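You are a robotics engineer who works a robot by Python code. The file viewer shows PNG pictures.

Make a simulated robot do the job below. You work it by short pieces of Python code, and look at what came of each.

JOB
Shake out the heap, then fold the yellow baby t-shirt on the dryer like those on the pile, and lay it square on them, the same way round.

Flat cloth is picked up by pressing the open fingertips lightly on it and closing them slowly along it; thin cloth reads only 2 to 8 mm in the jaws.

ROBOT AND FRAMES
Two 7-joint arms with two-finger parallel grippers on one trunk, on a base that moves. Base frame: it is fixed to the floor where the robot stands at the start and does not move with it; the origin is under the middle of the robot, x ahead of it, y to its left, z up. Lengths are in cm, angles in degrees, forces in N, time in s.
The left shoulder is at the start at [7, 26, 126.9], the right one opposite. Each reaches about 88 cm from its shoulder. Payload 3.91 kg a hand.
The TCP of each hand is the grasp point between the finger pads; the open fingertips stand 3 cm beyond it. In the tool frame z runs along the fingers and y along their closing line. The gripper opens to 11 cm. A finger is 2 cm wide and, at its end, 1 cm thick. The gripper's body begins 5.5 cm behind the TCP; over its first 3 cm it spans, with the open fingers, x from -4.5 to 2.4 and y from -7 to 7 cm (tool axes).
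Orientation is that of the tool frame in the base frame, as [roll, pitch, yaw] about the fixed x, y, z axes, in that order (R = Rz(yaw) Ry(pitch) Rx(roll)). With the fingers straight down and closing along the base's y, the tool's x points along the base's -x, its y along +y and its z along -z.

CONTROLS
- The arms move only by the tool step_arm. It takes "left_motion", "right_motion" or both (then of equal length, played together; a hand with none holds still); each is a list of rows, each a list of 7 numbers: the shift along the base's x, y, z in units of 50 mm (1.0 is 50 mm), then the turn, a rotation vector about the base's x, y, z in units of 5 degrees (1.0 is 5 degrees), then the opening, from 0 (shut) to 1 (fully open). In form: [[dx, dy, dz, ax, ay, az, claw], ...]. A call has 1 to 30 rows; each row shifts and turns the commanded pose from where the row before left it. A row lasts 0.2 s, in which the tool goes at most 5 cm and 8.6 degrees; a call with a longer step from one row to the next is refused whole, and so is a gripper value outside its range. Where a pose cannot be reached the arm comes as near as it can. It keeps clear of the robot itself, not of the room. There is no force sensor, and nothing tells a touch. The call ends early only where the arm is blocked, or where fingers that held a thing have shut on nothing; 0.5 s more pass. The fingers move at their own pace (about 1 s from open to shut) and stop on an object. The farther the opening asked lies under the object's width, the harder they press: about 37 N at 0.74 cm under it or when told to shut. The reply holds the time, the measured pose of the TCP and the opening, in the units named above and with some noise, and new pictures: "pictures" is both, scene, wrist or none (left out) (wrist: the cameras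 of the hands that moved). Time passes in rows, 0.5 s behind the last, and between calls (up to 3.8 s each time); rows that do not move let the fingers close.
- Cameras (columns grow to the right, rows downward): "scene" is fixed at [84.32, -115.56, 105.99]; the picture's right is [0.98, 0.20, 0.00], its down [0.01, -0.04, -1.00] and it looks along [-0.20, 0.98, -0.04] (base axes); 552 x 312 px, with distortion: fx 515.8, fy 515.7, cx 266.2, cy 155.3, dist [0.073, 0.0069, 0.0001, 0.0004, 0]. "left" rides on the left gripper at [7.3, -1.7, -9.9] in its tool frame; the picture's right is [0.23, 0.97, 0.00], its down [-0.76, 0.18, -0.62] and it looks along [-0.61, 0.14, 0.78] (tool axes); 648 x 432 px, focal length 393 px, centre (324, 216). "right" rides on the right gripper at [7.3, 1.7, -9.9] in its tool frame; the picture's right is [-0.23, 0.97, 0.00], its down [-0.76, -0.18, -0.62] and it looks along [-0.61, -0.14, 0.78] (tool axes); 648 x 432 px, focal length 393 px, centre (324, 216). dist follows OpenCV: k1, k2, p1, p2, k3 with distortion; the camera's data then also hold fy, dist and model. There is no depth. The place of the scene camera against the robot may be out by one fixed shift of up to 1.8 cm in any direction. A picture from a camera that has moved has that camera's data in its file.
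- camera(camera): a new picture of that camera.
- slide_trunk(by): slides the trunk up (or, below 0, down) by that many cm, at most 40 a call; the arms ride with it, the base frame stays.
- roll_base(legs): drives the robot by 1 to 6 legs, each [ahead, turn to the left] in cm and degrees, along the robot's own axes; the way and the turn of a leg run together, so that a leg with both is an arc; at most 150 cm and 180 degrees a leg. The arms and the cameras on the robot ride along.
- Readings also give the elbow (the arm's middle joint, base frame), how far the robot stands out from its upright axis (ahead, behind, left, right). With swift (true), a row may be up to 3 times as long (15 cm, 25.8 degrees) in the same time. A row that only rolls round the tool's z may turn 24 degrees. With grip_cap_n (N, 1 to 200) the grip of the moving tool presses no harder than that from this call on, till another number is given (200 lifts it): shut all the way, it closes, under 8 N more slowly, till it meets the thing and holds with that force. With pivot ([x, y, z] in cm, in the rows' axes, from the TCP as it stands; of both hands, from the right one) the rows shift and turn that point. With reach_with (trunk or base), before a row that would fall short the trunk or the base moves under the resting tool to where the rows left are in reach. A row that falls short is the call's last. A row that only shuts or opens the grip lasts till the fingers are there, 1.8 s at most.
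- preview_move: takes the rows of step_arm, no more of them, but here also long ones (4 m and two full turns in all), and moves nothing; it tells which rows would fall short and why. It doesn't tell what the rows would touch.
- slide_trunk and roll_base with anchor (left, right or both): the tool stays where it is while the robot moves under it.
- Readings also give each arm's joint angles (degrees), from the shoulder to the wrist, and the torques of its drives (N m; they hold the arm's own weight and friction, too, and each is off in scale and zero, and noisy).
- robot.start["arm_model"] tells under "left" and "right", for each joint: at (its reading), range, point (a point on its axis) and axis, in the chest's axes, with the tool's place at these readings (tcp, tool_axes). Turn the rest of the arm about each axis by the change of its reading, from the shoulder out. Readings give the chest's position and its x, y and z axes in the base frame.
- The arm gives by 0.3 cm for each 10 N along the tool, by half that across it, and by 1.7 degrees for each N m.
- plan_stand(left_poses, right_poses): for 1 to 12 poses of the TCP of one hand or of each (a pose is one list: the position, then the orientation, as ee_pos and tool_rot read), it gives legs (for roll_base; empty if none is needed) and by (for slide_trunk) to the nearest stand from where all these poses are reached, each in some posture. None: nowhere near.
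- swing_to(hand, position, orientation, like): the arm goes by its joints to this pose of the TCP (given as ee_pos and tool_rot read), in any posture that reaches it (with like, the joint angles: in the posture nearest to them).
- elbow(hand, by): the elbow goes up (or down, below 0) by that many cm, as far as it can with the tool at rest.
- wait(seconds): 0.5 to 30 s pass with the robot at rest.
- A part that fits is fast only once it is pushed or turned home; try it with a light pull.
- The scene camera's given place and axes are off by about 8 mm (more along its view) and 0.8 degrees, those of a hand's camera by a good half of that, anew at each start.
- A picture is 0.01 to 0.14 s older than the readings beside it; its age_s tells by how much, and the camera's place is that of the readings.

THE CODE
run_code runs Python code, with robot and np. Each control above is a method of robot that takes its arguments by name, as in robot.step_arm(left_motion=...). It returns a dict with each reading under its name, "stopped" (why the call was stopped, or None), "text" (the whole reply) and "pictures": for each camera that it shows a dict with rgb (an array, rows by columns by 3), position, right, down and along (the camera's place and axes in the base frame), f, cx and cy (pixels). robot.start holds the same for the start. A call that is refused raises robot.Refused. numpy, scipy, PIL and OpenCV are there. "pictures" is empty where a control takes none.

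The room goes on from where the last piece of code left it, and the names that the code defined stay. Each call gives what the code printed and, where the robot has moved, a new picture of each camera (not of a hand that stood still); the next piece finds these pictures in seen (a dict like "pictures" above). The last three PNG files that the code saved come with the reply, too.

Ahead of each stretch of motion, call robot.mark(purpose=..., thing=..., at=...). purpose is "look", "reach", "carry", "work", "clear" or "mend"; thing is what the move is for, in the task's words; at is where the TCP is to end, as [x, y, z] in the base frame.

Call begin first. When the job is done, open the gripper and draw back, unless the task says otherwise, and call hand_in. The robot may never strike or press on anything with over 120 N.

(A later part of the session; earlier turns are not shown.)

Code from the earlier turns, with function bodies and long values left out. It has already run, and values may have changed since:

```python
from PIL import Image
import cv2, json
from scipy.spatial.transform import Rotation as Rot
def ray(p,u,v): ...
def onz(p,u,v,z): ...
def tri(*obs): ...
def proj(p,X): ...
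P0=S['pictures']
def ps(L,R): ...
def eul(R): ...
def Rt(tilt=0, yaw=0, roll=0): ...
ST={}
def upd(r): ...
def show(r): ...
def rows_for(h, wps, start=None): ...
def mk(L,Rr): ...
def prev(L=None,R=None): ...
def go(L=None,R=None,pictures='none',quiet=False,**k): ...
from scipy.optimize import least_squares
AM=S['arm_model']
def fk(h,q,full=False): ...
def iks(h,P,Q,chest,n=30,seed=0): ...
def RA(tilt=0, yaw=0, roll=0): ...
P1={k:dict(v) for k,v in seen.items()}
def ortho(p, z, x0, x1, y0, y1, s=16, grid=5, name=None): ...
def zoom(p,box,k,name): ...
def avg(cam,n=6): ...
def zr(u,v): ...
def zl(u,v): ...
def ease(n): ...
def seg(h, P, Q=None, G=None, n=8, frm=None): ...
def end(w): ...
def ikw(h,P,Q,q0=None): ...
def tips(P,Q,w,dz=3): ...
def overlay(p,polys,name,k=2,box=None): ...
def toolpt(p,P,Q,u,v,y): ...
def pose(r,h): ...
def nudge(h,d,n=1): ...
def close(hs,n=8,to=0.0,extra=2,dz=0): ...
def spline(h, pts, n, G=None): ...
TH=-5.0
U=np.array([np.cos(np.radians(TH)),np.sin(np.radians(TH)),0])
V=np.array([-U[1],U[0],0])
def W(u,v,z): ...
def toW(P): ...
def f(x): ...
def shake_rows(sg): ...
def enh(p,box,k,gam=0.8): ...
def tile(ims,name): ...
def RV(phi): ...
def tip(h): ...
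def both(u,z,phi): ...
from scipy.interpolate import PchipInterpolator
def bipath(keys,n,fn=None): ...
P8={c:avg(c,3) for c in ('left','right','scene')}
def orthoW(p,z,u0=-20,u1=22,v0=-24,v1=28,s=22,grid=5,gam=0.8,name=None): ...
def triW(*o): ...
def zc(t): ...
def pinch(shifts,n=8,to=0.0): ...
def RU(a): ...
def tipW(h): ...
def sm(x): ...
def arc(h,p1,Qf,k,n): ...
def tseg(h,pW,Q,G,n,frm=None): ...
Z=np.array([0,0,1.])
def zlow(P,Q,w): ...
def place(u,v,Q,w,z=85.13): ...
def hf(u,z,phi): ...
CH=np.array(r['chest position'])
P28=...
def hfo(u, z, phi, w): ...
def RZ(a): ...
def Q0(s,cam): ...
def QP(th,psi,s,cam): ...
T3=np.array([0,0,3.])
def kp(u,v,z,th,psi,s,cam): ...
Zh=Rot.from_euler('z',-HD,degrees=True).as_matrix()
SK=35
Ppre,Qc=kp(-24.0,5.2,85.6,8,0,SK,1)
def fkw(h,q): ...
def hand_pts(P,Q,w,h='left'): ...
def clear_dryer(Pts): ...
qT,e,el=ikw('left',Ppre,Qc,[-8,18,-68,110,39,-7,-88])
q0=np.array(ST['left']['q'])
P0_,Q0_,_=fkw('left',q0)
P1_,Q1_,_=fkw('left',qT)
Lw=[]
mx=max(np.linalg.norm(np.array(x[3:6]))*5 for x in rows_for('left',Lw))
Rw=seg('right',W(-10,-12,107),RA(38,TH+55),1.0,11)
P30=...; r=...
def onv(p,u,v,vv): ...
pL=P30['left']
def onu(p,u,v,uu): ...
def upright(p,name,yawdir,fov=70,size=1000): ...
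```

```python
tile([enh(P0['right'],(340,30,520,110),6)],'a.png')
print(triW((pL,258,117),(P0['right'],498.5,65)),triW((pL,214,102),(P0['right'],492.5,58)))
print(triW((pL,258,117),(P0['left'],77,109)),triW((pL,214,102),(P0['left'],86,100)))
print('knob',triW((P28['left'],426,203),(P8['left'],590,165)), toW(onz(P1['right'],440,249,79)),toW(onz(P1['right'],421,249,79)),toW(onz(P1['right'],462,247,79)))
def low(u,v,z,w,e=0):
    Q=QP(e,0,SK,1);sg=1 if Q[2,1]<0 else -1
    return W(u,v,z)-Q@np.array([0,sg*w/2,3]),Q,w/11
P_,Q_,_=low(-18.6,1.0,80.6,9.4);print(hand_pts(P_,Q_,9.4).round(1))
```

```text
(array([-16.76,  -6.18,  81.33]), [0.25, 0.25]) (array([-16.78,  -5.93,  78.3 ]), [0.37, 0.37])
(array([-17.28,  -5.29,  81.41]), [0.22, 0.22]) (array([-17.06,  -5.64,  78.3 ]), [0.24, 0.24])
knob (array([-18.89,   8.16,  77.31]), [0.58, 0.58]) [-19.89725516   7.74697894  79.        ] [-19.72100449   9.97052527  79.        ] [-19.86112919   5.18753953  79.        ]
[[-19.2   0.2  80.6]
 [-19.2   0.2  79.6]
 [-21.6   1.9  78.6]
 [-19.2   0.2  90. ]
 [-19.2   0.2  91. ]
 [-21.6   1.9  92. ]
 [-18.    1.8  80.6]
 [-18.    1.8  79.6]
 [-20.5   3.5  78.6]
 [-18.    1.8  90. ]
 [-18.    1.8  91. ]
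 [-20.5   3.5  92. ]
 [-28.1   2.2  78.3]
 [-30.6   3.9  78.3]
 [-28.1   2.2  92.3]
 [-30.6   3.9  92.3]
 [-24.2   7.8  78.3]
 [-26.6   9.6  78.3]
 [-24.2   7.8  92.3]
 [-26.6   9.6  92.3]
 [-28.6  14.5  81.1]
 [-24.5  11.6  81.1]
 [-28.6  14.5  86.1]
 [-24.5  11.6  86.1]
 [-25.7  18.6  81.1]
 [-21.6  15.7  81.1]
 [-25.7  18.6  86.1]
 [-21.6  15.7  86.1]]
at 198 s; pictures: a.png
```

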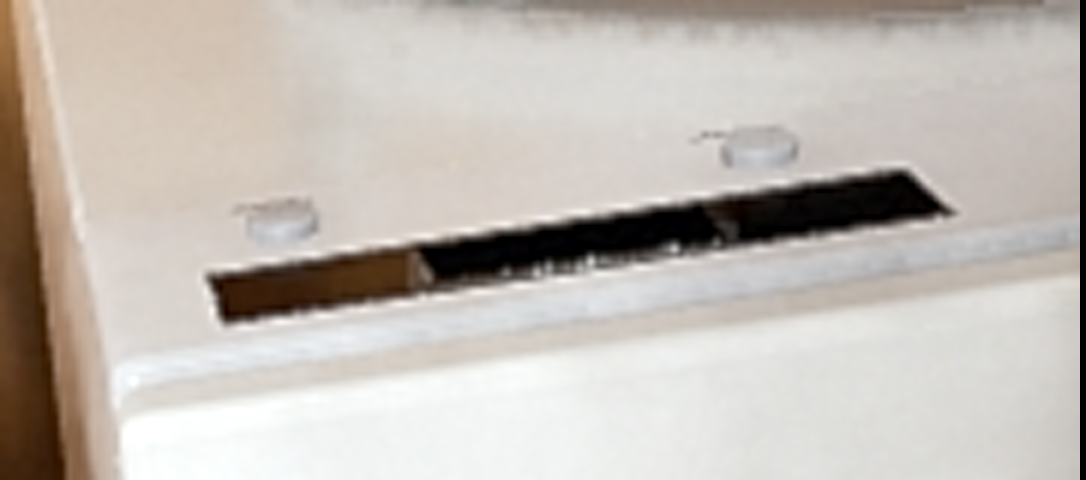

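```python
Lw=[(*low(-23.5,4.4,81.0,9.2,2),3),(*low(-20.5,2.3,80.7,9.4),3),(*low(-18.4,0.9,80.9,9.2),3),(*low(-18.3,0.9,82.2,7.9),2),(*low(-18.7,0.9,83.5,6.5),2),(*low(-19.0,0.9,84.6,5.2),2)]
r=prev(Lw)
robot.mark(purpose='reach',thing='folded yellow baby t-shirt',at=list(Lw[-1][0]))
r=go(Lw)
P31={c:avg(c,2) for c in ('left','right')}
upright(P31['left'],'a.png',W(-19.5,1.5,85.5)-P31['left']['position'],55,1200)
orthoW(P31['right'],86,-28,3,-12,16,s=30,name='b.png')
```

```text
every row is in reach
t 201.6 stopped None
left [46.86, -21.05, 87.23] [90.1, 0.1, 49.9] w 5.18 q [8.3, 22.9, -93.0, 107.5, 56.9, -2.9, -81.3] elb [28.7, 18.9, 92.2]
right [56.97, -36.6, 106.98] [-179.8, -38.1, 50.3] w 10.96 q [110.6, 44.4, -119.8, 137.2, -35.9, -20.5, -62.7] elb [43.9, -71.2, 136.7]
base [13.64, -17.77, -4.6] chest [13.64, -17.91, 127.95]
at 202 s; pictures: scene, left, a.png, b.png
```

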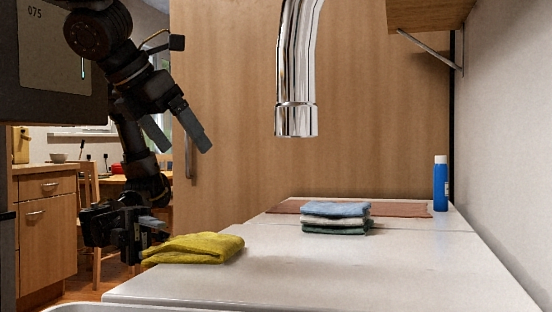

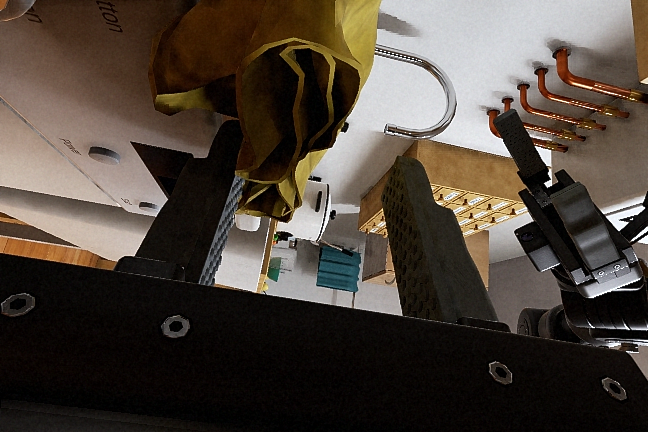

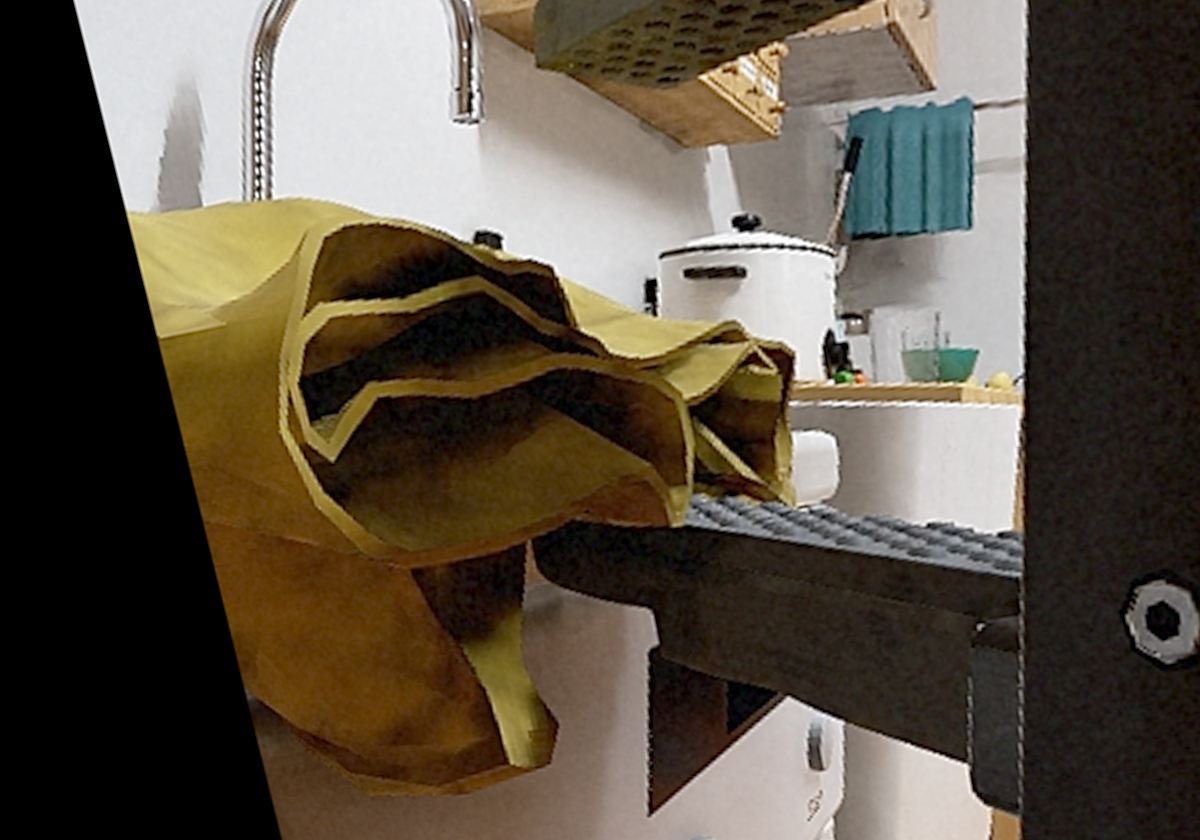

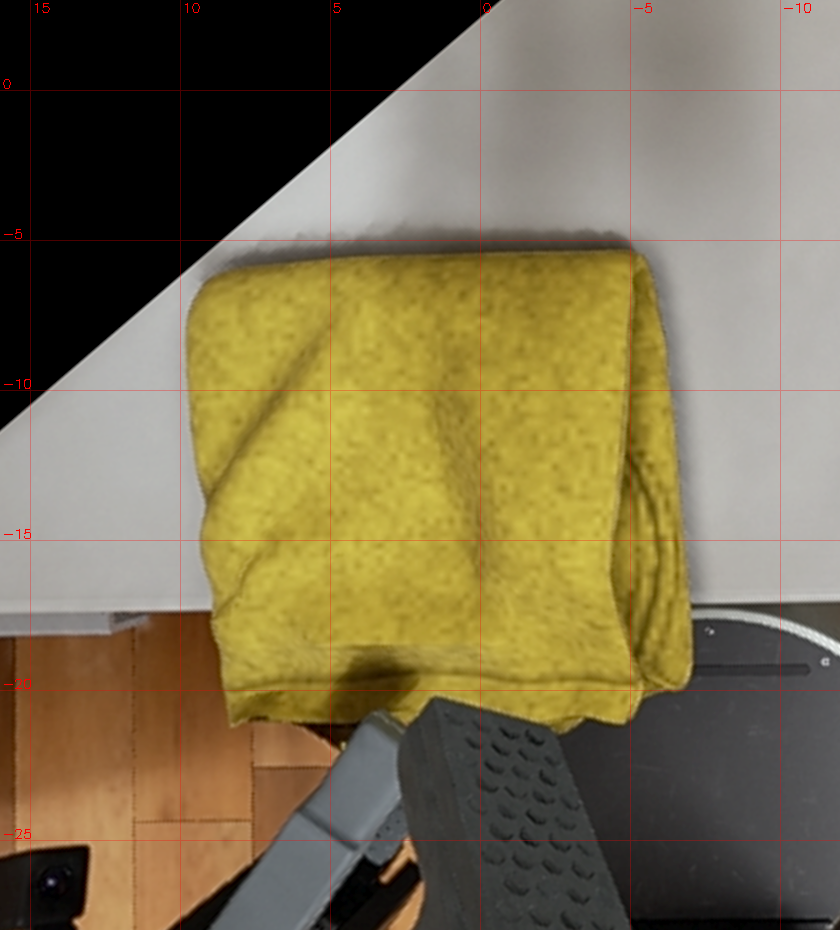

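```python
P31['left']=avg('left',8);P31['scene']=avg('scene',6)
pL=P31['left']
def upright2(p,name,tgt,fov,size=1200,gam=0.5,marks=()):
    al=np.array(tgt,float)-p['position'];al/=np.linalg.norm(al);rt=np.cross(al,Z);rt/=np.linalg.norm(rt);dn=np.cross(al,rt);f=size/2/np.tan(np.radians(fov/2));H=int(size*.7)
    x,y=np.meshgrid((np.arange(size)-size/2)/f,(np.arange(H)-H/2)/f)
    X=p['position']+al+x.reshape(-1,1)*rt+y.reshape(-1,1)*dn
    uv=proj(p,X).astype(np.float32)
    im=cv2.remap(p['rgb'],uv[:,0].reshape(x.shape),uv[:,1].reshape(x.shape),cv2.INTER_CUBIC)
    im=(255*(im/255.)**gam).astype(np.uint8)
    for M in marks:
        d=M-p['position'];cv2.circle(im,(int(size/2+f*(d@rt)/(d@al)),int(H/2+f*(d@dn)/(d@al))),4,(255,0,0),1)
    Image.fromarray(im).save(name)
upright2(pL,'a.png',W(-19.5,1.5,84.5),32,marks=[W(-17.05,v,85.1) for v in range(-6,10,2)])
tile([enh(P31['scene'],(120,215,200,280),14,0.6)],'b.png')
```

```text
at 202 s; pictures: a.png, b.png
```

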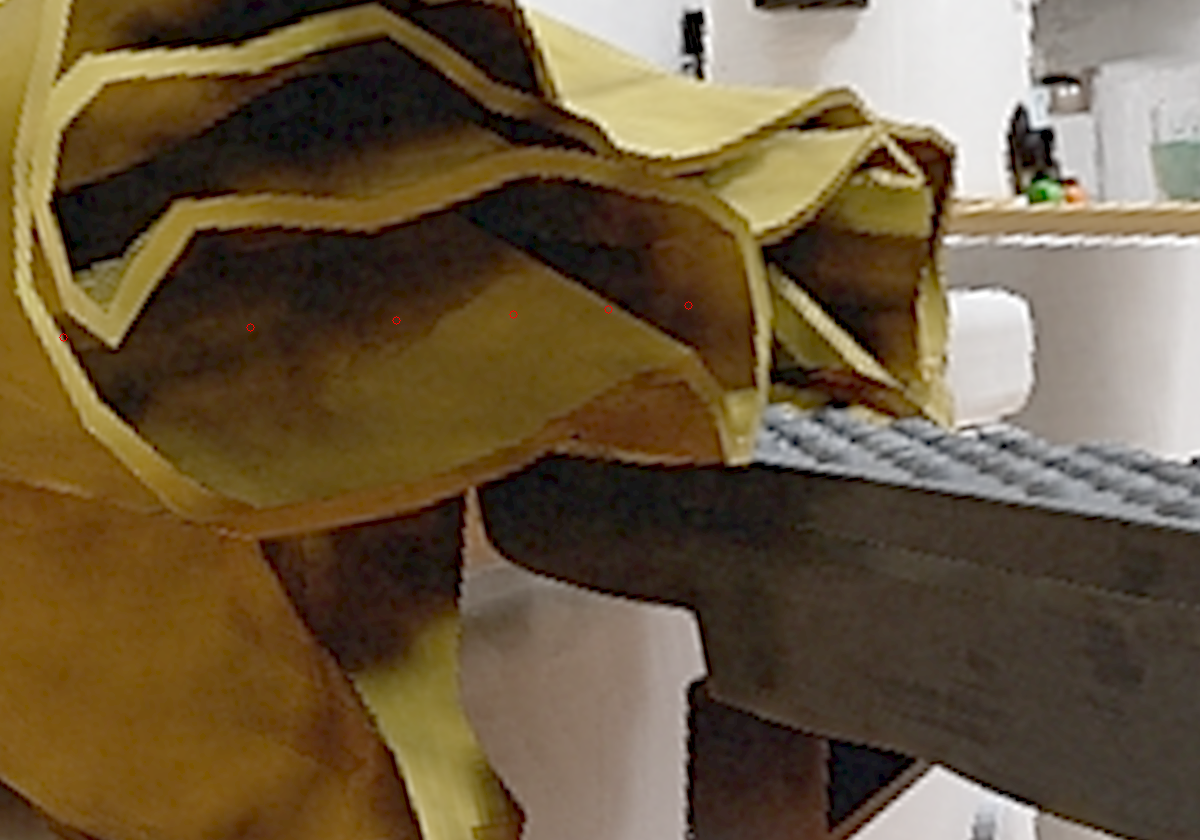

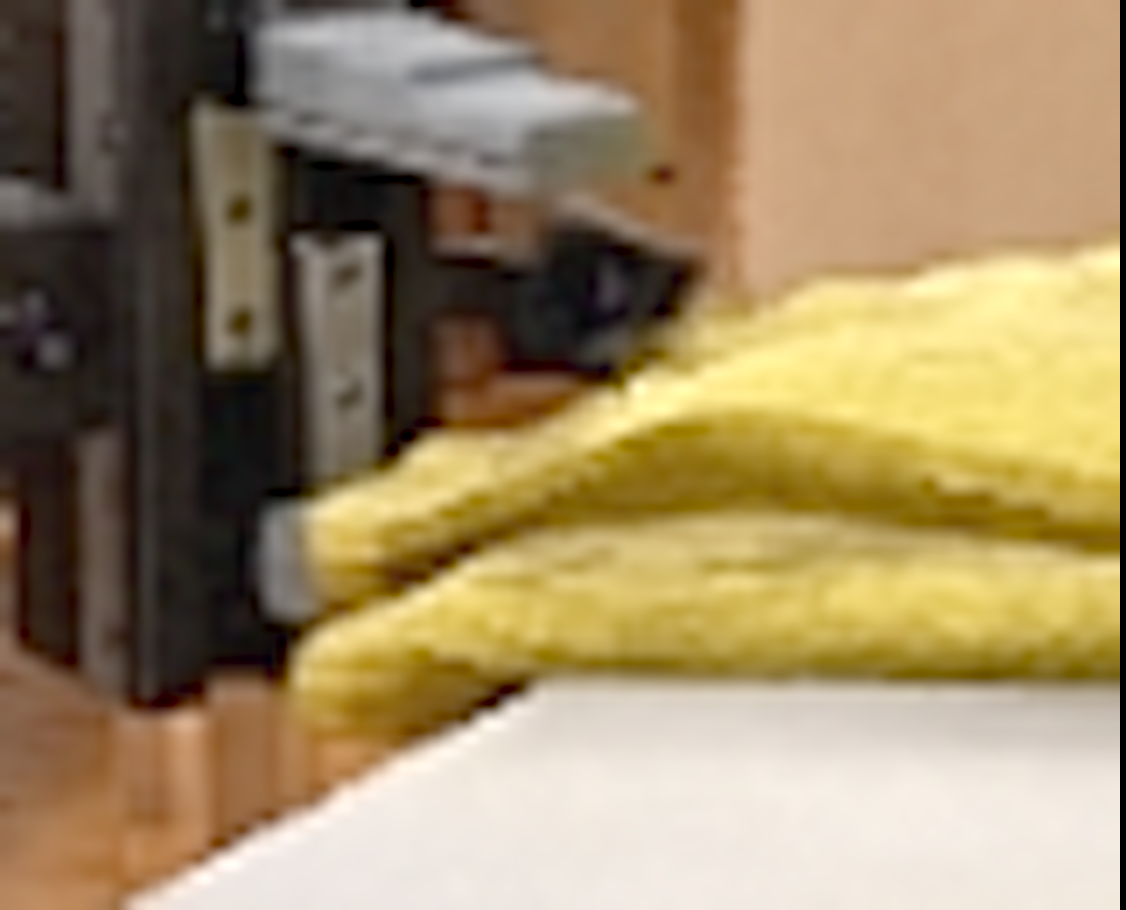

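```python
robot.mark(purpose='reach',thing='folded yellow baby t-shirt',at=list(low(-17.9,0.6,85.1,0.5)[0]))
Lw=[(*low(-17.9,0.6,85.0,4.2),3)]+[(*low(-17.9,0.6,85.1,w),1) for w in (3.6,3.0,2.4,1.8,1.2,0.6)]
Lw+=[(Lw[-1][0],None,0.0,1),(None,None,0.0,2)]
r=go(Lw)
P32={c:avg(c,3) for c in ('left','right')}
upright2(P32['left'],'a.png',W(-19,1.2,84.8),42)
```

```text
t 204.4 stopped None
left [47.92, -21.37, 85.47] [90.0, 0.1, 49.9] w 0.38 q [8.7, 21.9, -91.9, 102.7, 55.6, -1.3, -77.6] elb [29.0, 18.2, 92.1]
right [56.97, -36.6, 106.98] [-179.8, -38.1, 50.3] w 10.96 q [110.6, 44.4, -119.8, 137.2, -35.9, -20.5, -62.7] elb [43.9, -71.2, 136.7]
base [13.64, -17.77, -4.6] chest [13.64, -17.9, 127.95]
at 204 s; pictures: scene, left, a.png
```

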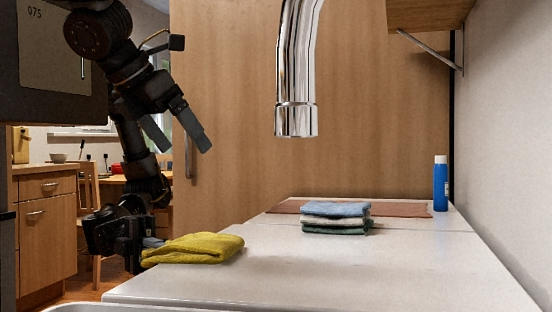

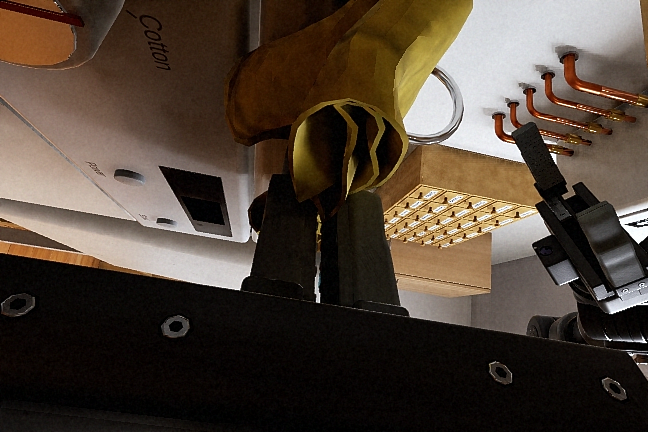

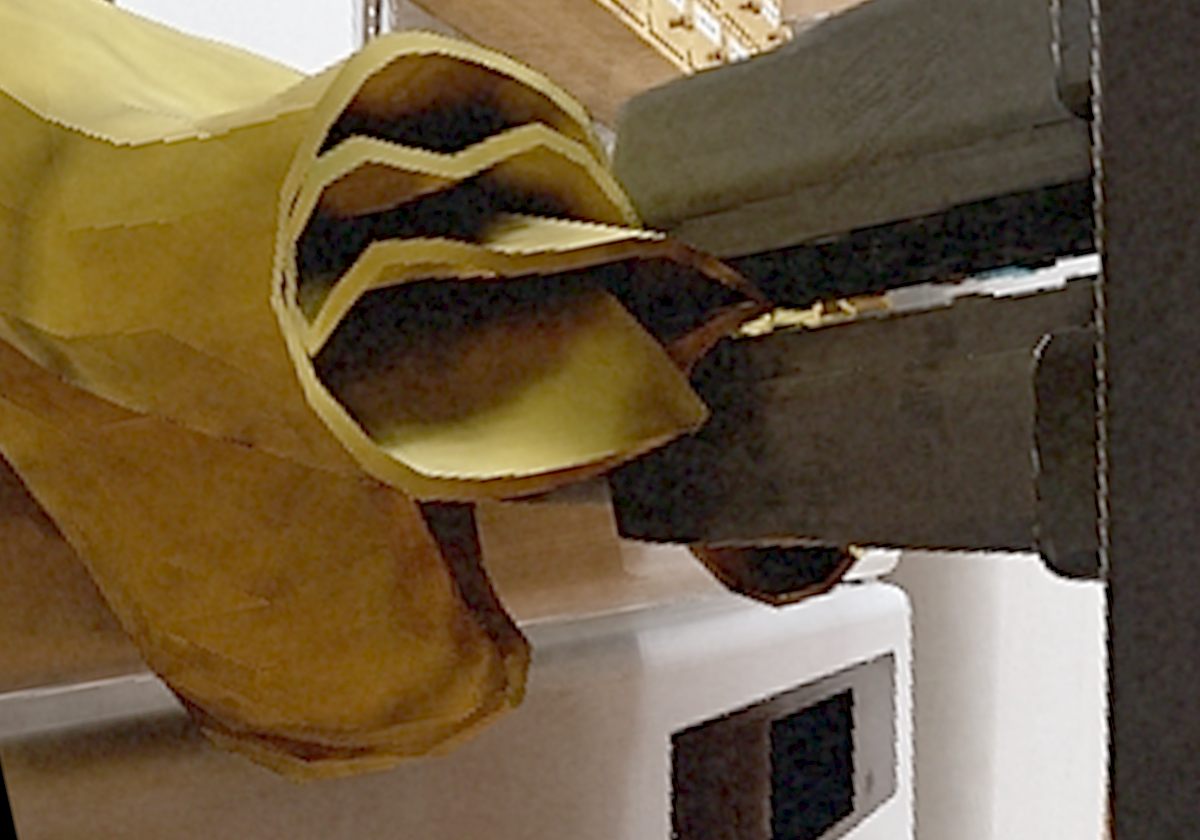

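```python
def kp2(u,v,z,th,psi): return kp(u,v,z,th,psi,SK,1)
def kpath(keys,n):
    K=np.array(keys,float);d=np.r_[0,np.cumsum(np.maximum(np.linalg.norm(np.diff(K[:,:3],axis=0),axis=1)/4,np.linalg.norm(np.diff(K[:,3:],axis=0),axis=1)/8.6))]
    f=PchipInterpolator(d/d[-1],K);return [(*kp2(*f(t)),None,1) for t in ease(n)]
t0=toW(tip('left'));print(t0)
Lw=kpath([(*t0,0,0),(-17.6,0.6,88.5,10,0),(-16.2,0.6,92,28,0)],8)
print(min(clear_dryer(hand_pts(w[0],w[1],0.4)) for w in Lw))
r=prev(Lw)
robot.mark(purpose='carry',thing='folded yellow baby t-shirt',at=list(Lw[-1][0]))
r=go(Lw)
P33={c:avg(c,3) for c in ('left','right','scene')}
upright2(P33['left'],'a.png',tip('left')-1.5*Z,55)
tile([enh(P33['scene'],(110,190,270,285),8,0.7)],'b.png')
zoom(P33['right'],(0,0,400,300),3,'c.png')
```

```text
[-17.9090936    0.63918103  85.47      ]
0.04047767072532693
every row is in reach
t 206.3 stopped None
left [49.84, -21.58, 93.09] [113.5, 15.3, 53.2] w 0.38 q [15.0, 22.1, -85.9, 129.6, 52.7, -47.0, -77.8] elb [33.2, 18.0, 93.0]
right [56.98, -36.6, 106.98] [-179.8, -38.1, 50.3] w 10.96 q [110.7, 44.4, -119.7, 137.2, -35.9, -20.5, -62.6] elb [43.9, -71.2, 136.7]
base [13.64, -17.77, -4.6] chest [13.66, -17.92, 127.9]
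at 206 s; pictures: scene, left, a.png, b.png, c.png
```

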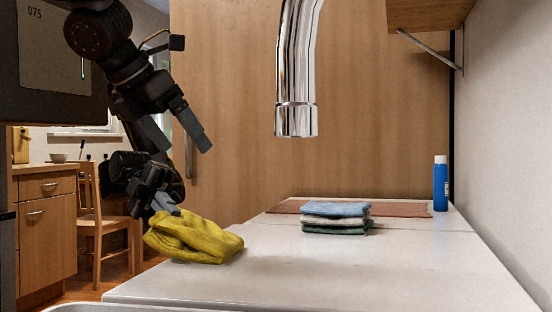

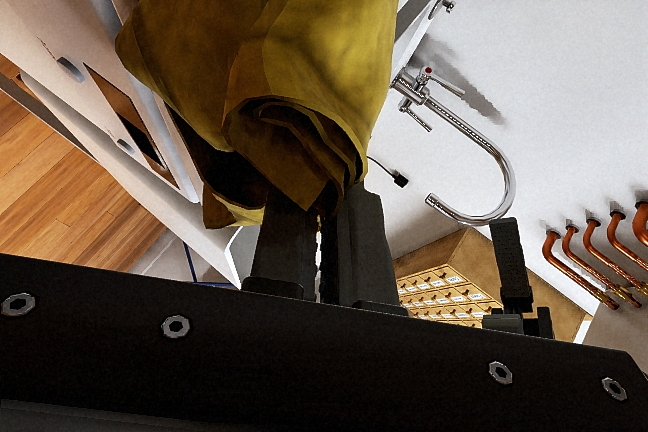

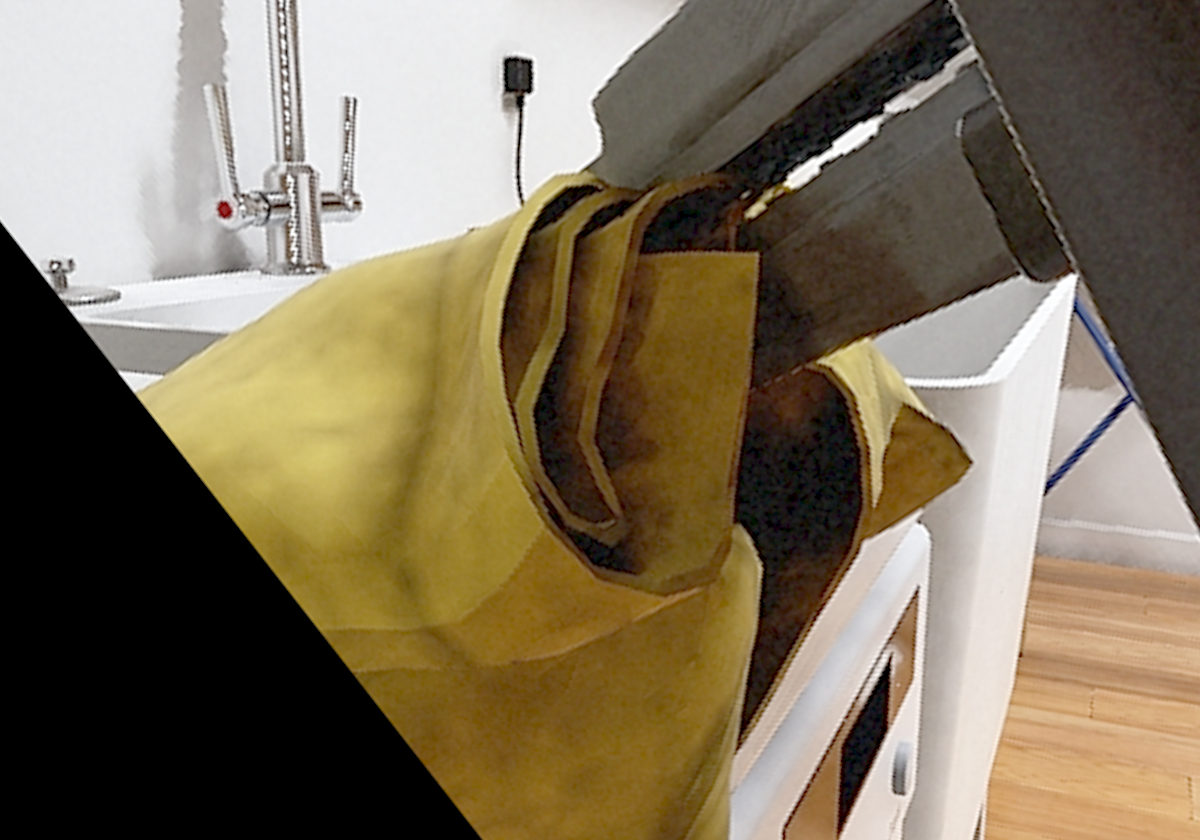

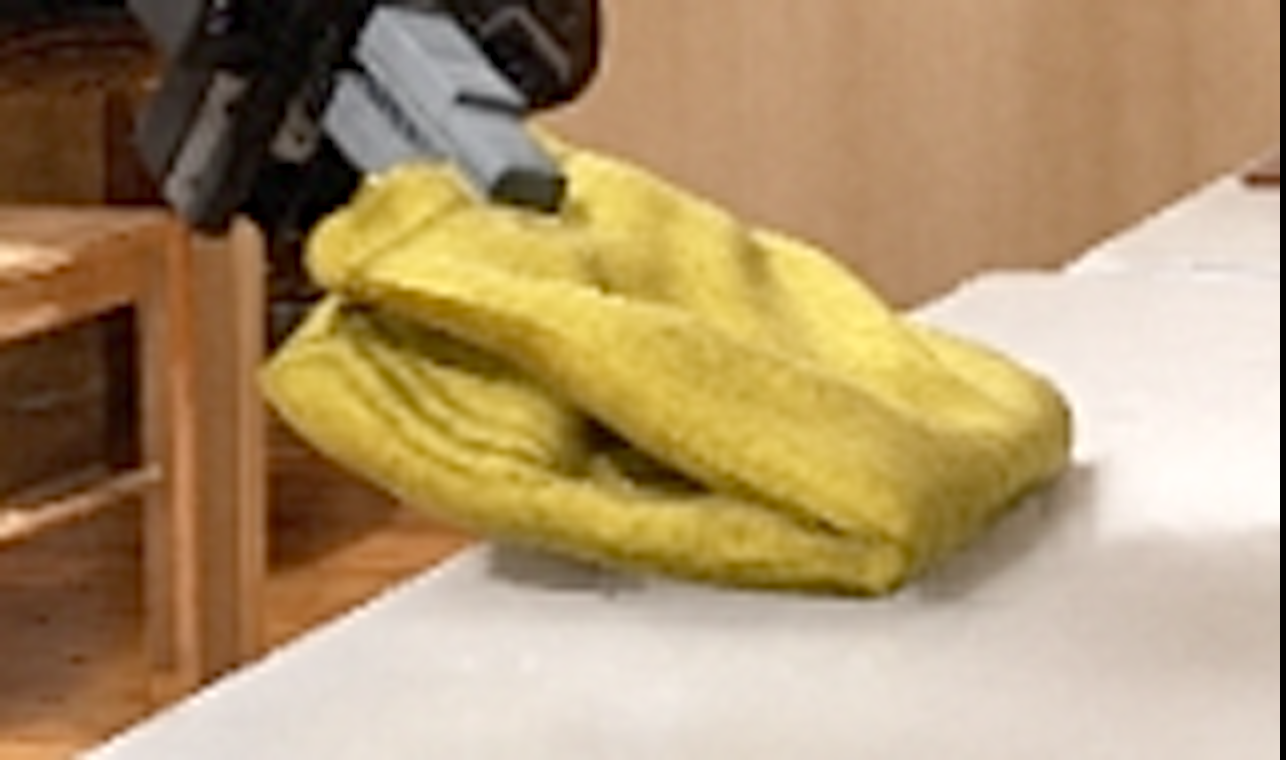

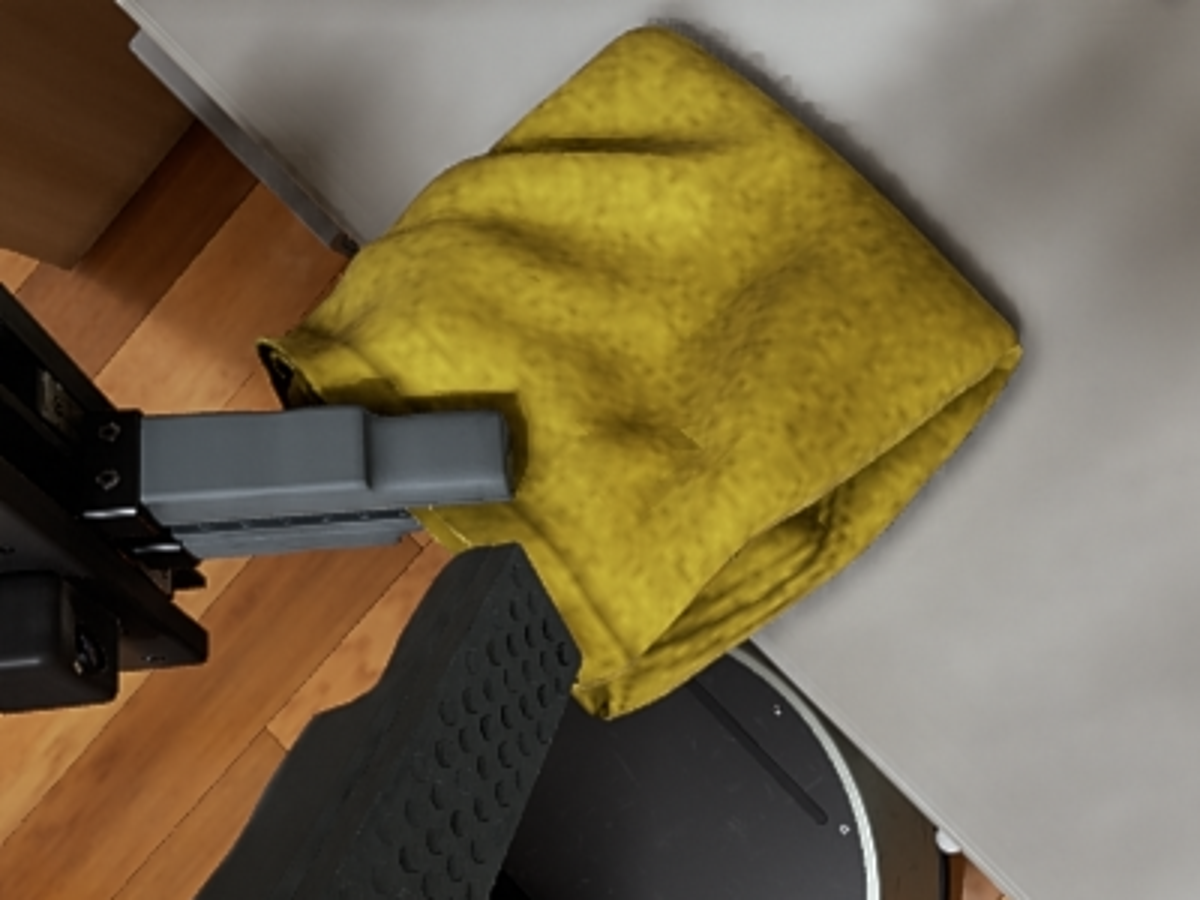

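```python
t0=toW(tip('left'))
keysA=[(*t0,28,0),(-11.5,0.8,97,55,0),(-6,2.5,102.5,80,5),(1,13,106.5,90,45),(9.6,26.5,106.5,90,90)]
keysB=[(9.6,26.5,106.5,90,90),(9.6,28,103,100,90),(9.6,33,100.5,125,90),(9.6,37,96,150,90),(9.6,38.3,92.8,165,90)]
Lw=kpath(keysA+keysB[1:],30)
r=prev(Lw)
q=ST['left']['q']
for w in Lw[1::2]:
    q,e,el=ikw('left',w[0],w[1],q);print(toW(w[0]).round(0),q,e,toW(el).round(0),toW(w[0]-19*w[1][:,2]).round(0))
```

```text
left hand would fall short: row 4, 5, 6, 7 (row 4: the arm can't take that pose from this posture; short by 1.4 cm and 5.0 degrees; another posture of the arm reaches the last pose; with reach_with the robot looks for a place from which the rows are in reach)
[-17.   2.  95.] [  9.  19. -65. 133.  26. -62. -65.] 0.0 [-41.  38.  92.] [-29.  13. 104.]
[-15.   2.  97.] [   1.  -11.  -44.  134.   64.  -87. -129.] 0.01 [-45.  20.  91.] [-25.  13. 109.]
[-12.   3. 100.] [  17.   -5.  -44.  129.   55. -107. -101.] 0.0 [-35.  24.  92.] [-19.  14. 114.]
[ -8.   4. 104.] [  17.  -23.  -18.  122.   21. -115.  -86.] 2.71 [-35.  13.  95.] [-12.  14. 119.]
[ -5.   6. 106.] [  22.  -23.  -13.  119.   21. -115.  -76.] 4.38 [-32.  14.  97.] [ -8.  16. 122.]
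[ -2.  10. 108.] [  26.  -23.   -5.  120.   12. -115.  -58.] 4.23 [-30.  14.  98.] [ -8.  20. 124.]
[  1.  15. 109.] [  30.  -22.    3.  120.    0. -115.  -38.] 2.75 [-27.  15.  99.] [ -8.  22. 125.]
[  5.  21. 109.] [  35.  -10.   -1.  115.    0. -115.  -14.] 0.57 [-24.  22.  99.] [ -6.  24. 125.]
[  8.  25. 109.] [  40.    7.  -18.  109.   23. -114.   -5.] 0.0 [-21.  33. 101.] [ -3.  26. 125.]
[  8.  29. 105.] [  35.    1.   -5.  107.   35. -110.  -23.] 0.0 [-24.  30.  99.] [ -3.  32. 120.]
[  8.  33. 103.] [  38.   -7.   18.  102.   42. -113.  -42.] 0.0 [-22.  26. 100.] [ -3.  40. 117.]
[  8.  36. 101.] [  48.  -15.   52.   96.   20. -115.  -42.] 0.0 [-19.  22. 104.] [ -3.  47. 113.]
[ 8. 38. 98.] [  58.  -14.   79.   87.    0. -115.  -36.] 0.67 [-16.  22. 108.] [ -3.  51. 107.]
[ 8. 40. 96.] [  60.   -9.   90.   77.   -0. -115.  -37.] 1.08 [-15.  26. 109.] [ -3.  54. 102.]
[ 8. 41. 93.] [  60.   -4.   97.   67.   -0. -115.  -37.] 1.01 [-16.  29. 109.] [-3. 56. 97.]
at 206 s; pictures: scene
```

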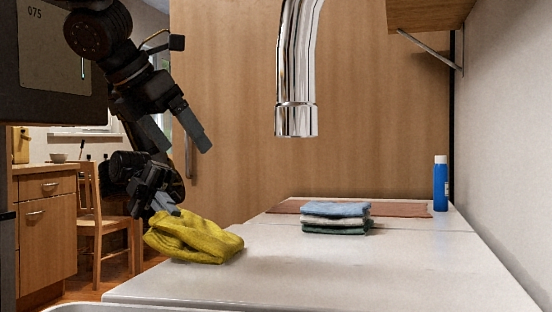

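```python
def wrist_ang(Rm):
    pass
m=AM['left'];_,Qz,ptsz=fk('left',[0]*7,True)
# axes at zero pose
def axes_at(h,q):
    m=AM[h];R=np.eye(3);out=[]
    for i in range(7):
        a=np.array(m['axis'][i]);a=a/np.linalg.norm(a);out.append(R@a)
        R=R@Rot.from_rotvec(a*np.radians(q[i]-m['at'][i])).as_matrix()
    return np.array(out)
AX=axes_at('left',[0]*7);print(AX.round(2),np.round(ptsz,1),Qz.round(2))
Sh=np.array(ptsz[1]);El=np.array(ptsz[3])-Sh;Fo=np.array(ptsz[5])-np.array(ptsz[3]);AXr=AX.round()
def Rq(i,a): return Rot.from_rotvec(AXr[i]*np.radians(a)).as_matrix()
from scipy.optimize import brentq
def sols(P,Q,ch):
    Pl=Zh@(P-ch);Ql=Zh@Q;w=Pl-19*Ql[:,2]-Sh;d=np.linalg.norm(w)
    try: q4=brentq(lambda a:np.linalg.norm(El+Rq(3,a)@Fo)-d,12,144)
    except: return {}
    out={}
    for q3 in range(-145,146,10):
        x=Rq(2,q3)@(El+Rq(3,q4)@Fo)
        # q2 about AXr[1] (x axis), q1 about y: y component fixes q2
        s=AXr[1][0];A,Bc=x[1],-s*x[2];r_=np.hypot(A,Bc)
        if abs(w[1])>r_: continue
        for sg in (1,-1):
            q2=(np.degrees(np.arctan2(Bc,A)+sg*np.arccos(w[1]/r_))+180)%360-180
            if not -23<=q2<=90: continue
            y=Rq(1,q2)@x;q1=np.degrees(np.arctan2(w[0],-w[2])-np.arctan2(y[0],-y[2]));q1=(q1+100)%360-100
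            if not -66<=q1<=170: continue
            M=(Rq(0,q1)@Rq(1,q2)@Rq(2,q3)@Rq(3,q4)).T@Ql@Qz.T
            a,b,c=Rot.from_matrix(M).as_euler('ZYZ',degrees=True)
            for a_,b_,c_ in ((a,b,c),(a+180,-b,c+180)):
                q5,q6,q7=[(t+180)%360-180 for t in (a_*AXr[4][2],b_*AXr[5][1],c_*AXr[6][2])]
                if abs(q5)<=84 and abs(q6)<=115 and abs(q7)<=172: out[q3]=np.array([q1,q2,q3,q4,q5,q6,q7]).round(0)
    return out
s_=sols(ST['left']['p'],ST['left']['R'],CH);print(s_.get(-85),ST['left']['q'])
import warnings;warnings.simplefilter('ignore')
def smap(ws,ch):
    for w in ws:
        s_=sols(w[0],w[1],ch)
        print(str(toW(w[0]).round(0)).ljust(17),' '.join((('+' if s_[k][5]>0 else '-')+'%d'%(min(9,abs(s_[k][5])//12))) if k in s_ else '..' for k in range(-145,46,10)))
smap([(ST['left']['p'],ST['left']['R'])]+Lw[1::2],CH)
```

```text
[[ 0. -1.  0.]
 [ 1.  0.  0.]
 [-0.  0.  1.]
 [-0. -1.  0.]
 [ 1. -0.  0.]
 [-0. -1.  0.]
 [-0.  0.  1.]] [[  7.   18.8   0. ]
 [  7.   26.   -0. ]
 [  7.   26.  -11.4]
 [ 10.1  26.  -37.8]
 [  7.   26.  -61.1]
 [  7.   26.  -68.8]
 [  7.   26.  -74.3]] [[-1.  0.  0.]
 [ 0.  1. -0.]
 [-0. -0. -1.]]
[ 25.  28. -85. 130.   0.  63. 168.] [15.0, 22.1, -85.9, 129.6, 52.7, -47.0, -77.8]
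[-18.   2.  93.]  +7 +7 +6 +6 -6 -5 +5 +4 +4 +4 +4 +3 +4 .. .. .. .. .. .. ..
[-17.   2.  95.]  +7 +6 +6 +6 +6 -5 +5 +5 +5 +5 +5 +5 +5 .. .. .. .. .. .. ..
[-15.   2.  97.]  +5 +5 +5 +5 +5 -5 -5 +6 +6 +6 +6 +6 +7 .. .. .. .. .. .. ..
[-12.   3. 100.]  +3 +3 +4 +4 +4 +5 -5 -6 +6 +6 +7 +8 +8 .. .. .. .. .. .. ..
[ -8.   4. 104.]  +1 +1 +2 +3 +3 -4 -5 -5 +6 +7 +7 +8 +9 .. .. .. .. .. .. ..
[ -5.   6. 106.]  +0 +1 +2 +2 +3 +4 -4 -5 -6 -6 +7 +8 +9 .. .. .. .. .. .. ..
[ -2.  10. 108.]  +0 +1 +2 +3 +3 +4 +5 +5 +6 +6 -7 -8 -9 .. .. .. .. .. .. ..
[  1.  15. 109.]  +1 +2 +3 +3 +4 +4 +5 +5 +6 +7 +7 +8 -9 .. .. .. .. .. .. ..
[  5.  21. 109.]  +2 +3 +4 +4 +5 +5 +6 +6 +7 +7 +8 +8 +9 +9 .. .. .. .. .. ..
[  8.  25. 109.]  +3 +3 +4 +5 +5 +6 +6 +6 +7 +7 +8 +8 +9 +9 -9 +9 +9 .. .. ..
[  8.  29. 105.]  +2 +3 +3 +3 +4 +4 +5 +5 +5 +6 +6 +7 +7 +8 +8 -8 +9 +8 .. ..
[  8.  33. 103.]  +1 +1 +1 +2 +2 +3 +3 +3 +4 +4 +5 +5 +6 +6 +7 +8 -8 -9 +9 +9
[  8.  36. 101.]  +0 +0 +0 +1 +1 +1 +2 +2 +2 +3 +3 +4 +4 +5 +6 +6 +7 -8 -8 +9
[ 8. 38. 98.]     +2 +1 +1 +1 +1 +1 -1 -2 -2 +2 +3 +3 +4 +4 +5 +6 +6 -7 -8 -8
[ 8. 40. 96.]     +3 +3 +3 +2 +2 +2 +2 +2 +2 +3 -3 -3 -4 -4 -5 -5 -6 -7 -7 -8
[ 8. 41. 93.]     +4 +4 +4 +3 +3 +3 +3 +3 +3 +3 +3 +4 +4 -4 -5 -5 -6 -7 -7 -8
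at 206 s; pictures: none, as the robot has not moved
```

```python
axn=np.array([np.array(a)/np.linalg.norm(a) for a in AM['left']['axis']]);ptn=np.array(AM['left']['point']);atn=np.array(AM['left']['at'])
Kx=np.array([[[0,-a[2],a[1]],[a[2],0,-a[0]],[-a[1],a[0],0]] for a in axn]);K2=Kx@Kx;TA=np.array(AM['left']['tool_axes']).T;TC=np.array(AM['left']['tcp'])
rgL=np.array(AM['left']['range'])
def fkj(q):
    R=np.eye(3);t=np.zeros(3);A=[];Pp=[]
    for i in range(7):
        A.append(R@axn[i]);Pp.append(R@ptn[i]+t);a=np.radians(q[i]-atn[i])
        Ri=np.eye(3)+np.sin(a)*Kx[i]+(1-np.cos(a))*K2[i];t=R@(ptn[i]-Ri@ptn[i])+t;R=R@Ri
    P=R@TC+t;A=np.array(A);return P,R@TA,np.vstack([np.cross(A,P-np.array(Pp)).T,20*A.T]),Pp
def ik3(Pl,Ql,q,q3):
    q=np.array(q,float);q[2]=q3;fr=[0,1,3,4,5,6]
    for it in range(30):
        P,Q,J,_=fkj(q);e=np.r_[Pl-P,20*Rot.from_matrix(Ql@Q.T).as_rotvec()]
        if np.linalg.norm(e)<0.05: return q
        Jf=J[:,fr];d=np.degrees(np.linalg.solve(Jf.T@Jf+0.5*np.eye(6),Jf.T@e));d*=min(1,25/np.abs(d).max());q[fr]+=d
        q[:6]=np.clip(q[:6],rgL[:6,0],rgL[:6,1]);q[6]=(q[6]+180)%360-180
    return None
def smap(ws,ch,qs=range(-145,-14,15)):
    print(' '*17,' '.join(str(k).rjust(14) for k in qs))
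    for w in ws:
        Pl=Zh@(w[0]-ch);Ql=Zh@w[1];row=[]
        for k in qs:
            best=None
            for sd in ([60,20,0,110,0,0,0],[60,20,0,110,0,-50,-90],[60,20,0,110,0,-50,90],[100,10,0,110,-50,0,90],[20,20,0,110,40,-40,180]):
                q=ik3(Pl,Ql,sd,k)
                if q is not None: best=q;break
            row.append(('%d,%d,%d'%tuple(best[4:])).rjust(14) if best is not None else '..'.rjust(14))
        print(str(toW(w[0]).round(0)).ljust(17),' '.join(row))
smap([(ST['left']['p'],ST['left']['R'])]+Lw[1::2],CH)
```

```text
-145           -130           -115           -100            -85            -70            -55            -40            -25
[-18.   2.  93.]    -40,-104,100   -63,-104,102     81,-48,-76     66,-47,-77     52,-47,-78     37,-47,-79     22,-46,-80      4,-46,-81    -14,-46,-83
[-17.   2.  95.]     -42,-91,114    -64,-91,114     78,-62,-66     62,-62,-65     47,-62,-65     31,-62,-65     15,-62,-64     -2,-62,-64    -23,-62,-63
[-15.   2.  97.]       22,-67,43       3,-67,44     -14,-67,46     -30,-67,47     -46,-67,49     -62,-67,50     -78,-66,51    58,-87,-129             ..
[-12.   3. 100.]        0,-43,83     -17,-43,82     -33,-43,80     -47,-44,79     -62,-44,78     -76,-45,78   71,-107,-101   49,-107,-100    25,-106,-98
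[ -8.   4. 104.]       -1,-14,97     -17,-14,94     -32,-15,91     -46,-17,88     -59,-18,86     -73,-21,84             ..             ..             ..
[ -5.   6. 106.]       -3,-3,106     -19,-4,102      -33,-5,99      -47,-7,96      -60,-9,93     -73,-12,91             ..             ..             ..
[ -2.  10. 108.]       -8,-5,122     -24,-6,118     -37,-7,115     -50,-9,113    -62,-11,110    -74,-14,108             ..             ..             ..
[  1.  15. 109.]     -16,-11,137    -31,-12,134    -44,-14,131    -56,-15,129    -67,-18,127    -79,-20,125             ..             ..             ..
[  5.  21. 109.]     -27,-15,158    -41,-17,154    -53,-19,150    -65,-22,147    -76,-25,145             ..             ..             ..             ..
[  8.  25. 109.]     -35,-14,170    -49,-17,165    -60,-20,161    -71,-24,158    -81,-28,155             ..             ..             ..     34,-114,-9
[  8.  29. 105.]     -24,-15,161    -36,-17,156    -46,-20,152    -55,-22,149    -64,-25,145    -72,-29,142    -81,-33,139             ..    70,-114,-36
[  8.  33. 103.]       -9,-6,152     -20,-7,147     -29,-9,143    -36,-10,140    -44,-12,137    -51,-14,133    -59,-17,130    -68,-21,126    -79,-27,123
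[  8.  36. 101.]         5,5,150       -5,5,145      -13,5,141      -21,4,137      -28,3,133      -36,1,130      -44,0,126     -53,-4,122     -63,-8,117
[ 8. 38. 98.]          22,17,156      11,19,150       1,19,144      -7,19,139     -15,18,135     -24,17,130     -33,15,125     -43,12,119      -54,7,113
[ 8. 40. 96.]          42,25,169      29,28,161      17,30,153       6,31,146      -3,31,140     -14,30,133     -25,29,126     -38,26,118     -51,21,110
[ 8. 41. 93.]         62,27,-173      48,33,176      34,37,166      21,40,156       7,41,147      -6,41,138     -20,40,128     -36,37,117     -52,32,105
at 206 s; pictures: none, as the robot has not moved
```

```python
Q00=Q0(SK,1);aT=Q00.T@U;bT=Q00.T@V;nT=Q00.T@Z
def fkt(q):
    P,Q,J,Pp=fkj(q);P=Zh.T@P+CH;Q=Zh.T@Q;return P,Q,[Zh.T@p+CH for p in Pp]
qs0=np.array(ST['left']['q'],float)
Pe,Qe=kp2(9.6,26.5,106.5,90,90);qe=ik3(Zh@(Pe-CH),Zh@Qe,[100,10,0,110,-50,0,150],-115);print(qe.round(0))
N=12
Kp=np.array([t0,(-11.5,0.8,97.2),(-6.5,2.0,102.5),(0,9,106.5),(9.6,26.5,106.5)]);dd=np.r_[0,np.cumsum([1.3,1.3,1.1,1.2])];fp=PchipInterpolator(dd/dd[-1],Kp)
mid=rgL.mean(1);hw=(rgL[:,1]-rgL[:,0])/2
def res(x):
    qq=np.vstack([qs0,x.reshape(N-1,7),qe]);out=[];Qp=None
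    for i,q in enumerate(qq):
        P,Q,pts=fkt(q);t=i/N
        if 0<i<N:
            out+=list((toW(P+Q@T3)-fp(t))*np.array([.7,.7,1.]));out.append(12*(Q@bT)[2])
            th=np.degrees(np.arctan2(-(Q@aT)[2],(Q@nT)[2]));out.append(0.06*(th-min(90,28+110*t)))
            out+=list(0.3*np.maximum(0,np.abs(q-mid)-(hw-10)));out.append(0.12*max(0,-q[5]-50));out.append(0.5*max(0,96-pts[3][2]))
        if Qp is not None: out+=list(5*Rot.from_matrix(Q@Qp.T).as_rotvec())
        Qp=Q
    return np.r_[out,0.06*np.diff(qq,axis=0).ravel()]
x0=np.array([qs0+(qe-qs0)*i/N for i in range(1,N)]).ravel()
s=least_squares(res,x0,max_nfev=40);qq=np.vstack([qs0,s.x.reshape(N-1,7),qe])
for q in qq:
    P,Q,pts=fkt(q);b=Q@bT
    print(q.round(0),toW(P+Q@T3).round(1),'th %.0f psi %.0f bz %.2f'%(np.degrees(np.arctan2(-(Q@aT)[2],(Q@nT)[2])),np.degrees(np.arctan2(-(b@U),b@V)),b[2]),toW(pts[3]).round(0))
```

```text
[ 111.   32. -115.  106.  -61.  -21.  161.]
[ 15.  22. -86. 130.  53. -47. -78.] [-16.2   0.8  91.7] th 28 psi 0 bz 0.00 [-38.  40.  93.]
[ 32.  30. -91. 131.  31. -52. -46.] [-14.7   0.6  93.5] th 31 psi -8 bz -0.02 [-30.  45.  99.]
[ 50.  33. -97. 131.   8. -52. -13.] [-13.3   0.7  95.1] th 36 psi -12 bz -0.02 [-23.  47. 106.]
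[  66.   32. -101.  131.  -12.  -49.   19.] [-11.8   0.8  96.8] th 43 psi -13 bz -0.03 [-18.  47. 114.]
[  80.   29. -103.  129.  -28.  -41.   48.] [-10.2   1.   98.5] th 52 psi -11 bz -0.03 [-14.  45. 121.]
[  90.   25. -104.  126.  -38.  -31.   72.] [ -8.8   1.3 100.2] th 63 psi -5 bz -0.03 [-13.  43. 127.]
[  95.   23. -104.  123.  -44.  -24.   92.] [ -7.2   1.8 101.9] th 73 psi 6 bz -0.02 [-12.  41. 130.]
[  99.   23. -103.  121.  -47.  -19.  108.] [ -5.2   2.9 103.6] th 81 psi 18 bz -0.01 [-12.  41. 133.]
[ 103.   24. -104.  120.  -50.  -18.  121.] [ -2.8   5.4 105.5] th 85 psi 31 bz -0.01 [-13.  42. 135.]
[ 106.   26. -105.  119.  -53.  -18.  133.] [-1.000e-01  8.800e+00  1.065e+02] th 88 psi 44 bz -0.00 [-14.  43. 137.]
[ 108.   28. -108.  117.  -55.  -20.  144.] [  2.8  13.2 106.5] th 89 psi 59 bz 0.00 [-15.  44. 137.]
[ 109.   30. -111.  113.  -58.  -20.  153.] [  6.1  19.3 106.5] th 90 psi 74 bz 0.00 [-16.  46. 138.]
[ 111.   32. -115.  106.  -61.  -21.  161.] [  9.6  26.5 106.5] th 90 psi 90 bz -0.00 [-16.  47. 138.]
at 206 s; pictures: none, as the robot has not moved
```

```python
fq=PchipInterpolator(np.linspace(0,1,N+1),qq)
Lw=[]
Pa,Qa,_=fkt(qs0)
dR=Rot.from_matrix(ST['left']['R']@Qa.T).as_rotvec()
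for t in ease(28):
    P,Q,_=fkt(fq(t));Lw.append((P+(ST['left']['p']-Pa)*(1-t),Rot.from_rotvec(dR*(1-t)).as_matrix()@Q,None,1))
Lw[-1]=(Pe,Qe,None,1)
mx=max(np.linalg.norm(np.array(x[3:6]))*5 for x in rows_for('left',Lw));print(mx)
Rw=[(None,None,None,15)]+seg('right',W(7,4,109),RA(55,TH+72),1.0,13)
r=prev(Lw,Rw)
r2=prev([Lw[i] for i in range(1,28,2)]+kpath(keysB,8))
```

```text
7.778014937523128
every row is in reach
every row is in reach
at 206 s; pictures: scene
```

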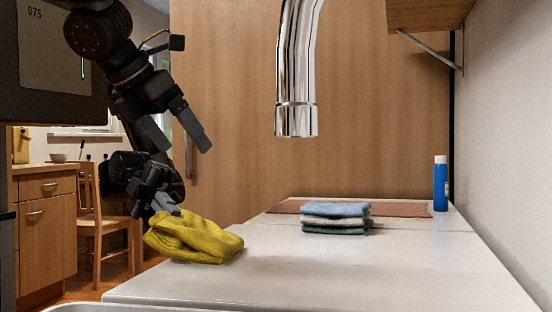

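```python
robot.mark(purpose='carry',thing='folded yellow baby t-shirt',at=list(Pe))
r=go(Lw,Rw)
P34={c:avg(c,1) for c in ('left','right','scene')}
tile([enh(P34['scene'],(270,110,410,250),7,0.8)],'b.png')
zoom(P34['right'],(120,0,520,300),3,'c.png')
```

```text
t 212.8 stopped None
left [78.15, 0.19, 108.94] [-180.0, 35.1, 175.1] w 0.38 q [104.6, 34.2, -105.4, 105.8, -67.9, -23.4, 159.1] elb [56.3, 23.6, 135.4]
right [75.27, -22.1, 109.0] [180.0, -55.2, 66.9] w 10.96 q [97.2, 24.1, -111.2, 93.0, -15.9, 5.6, -87.1] elb [52.9, -60.1, 131.3]
base [13.64, -17.77, -4.6] chest [13.62, -17.93, 127.9]
at 213 s; pictures: scene, right, left, b.png, c.png
```

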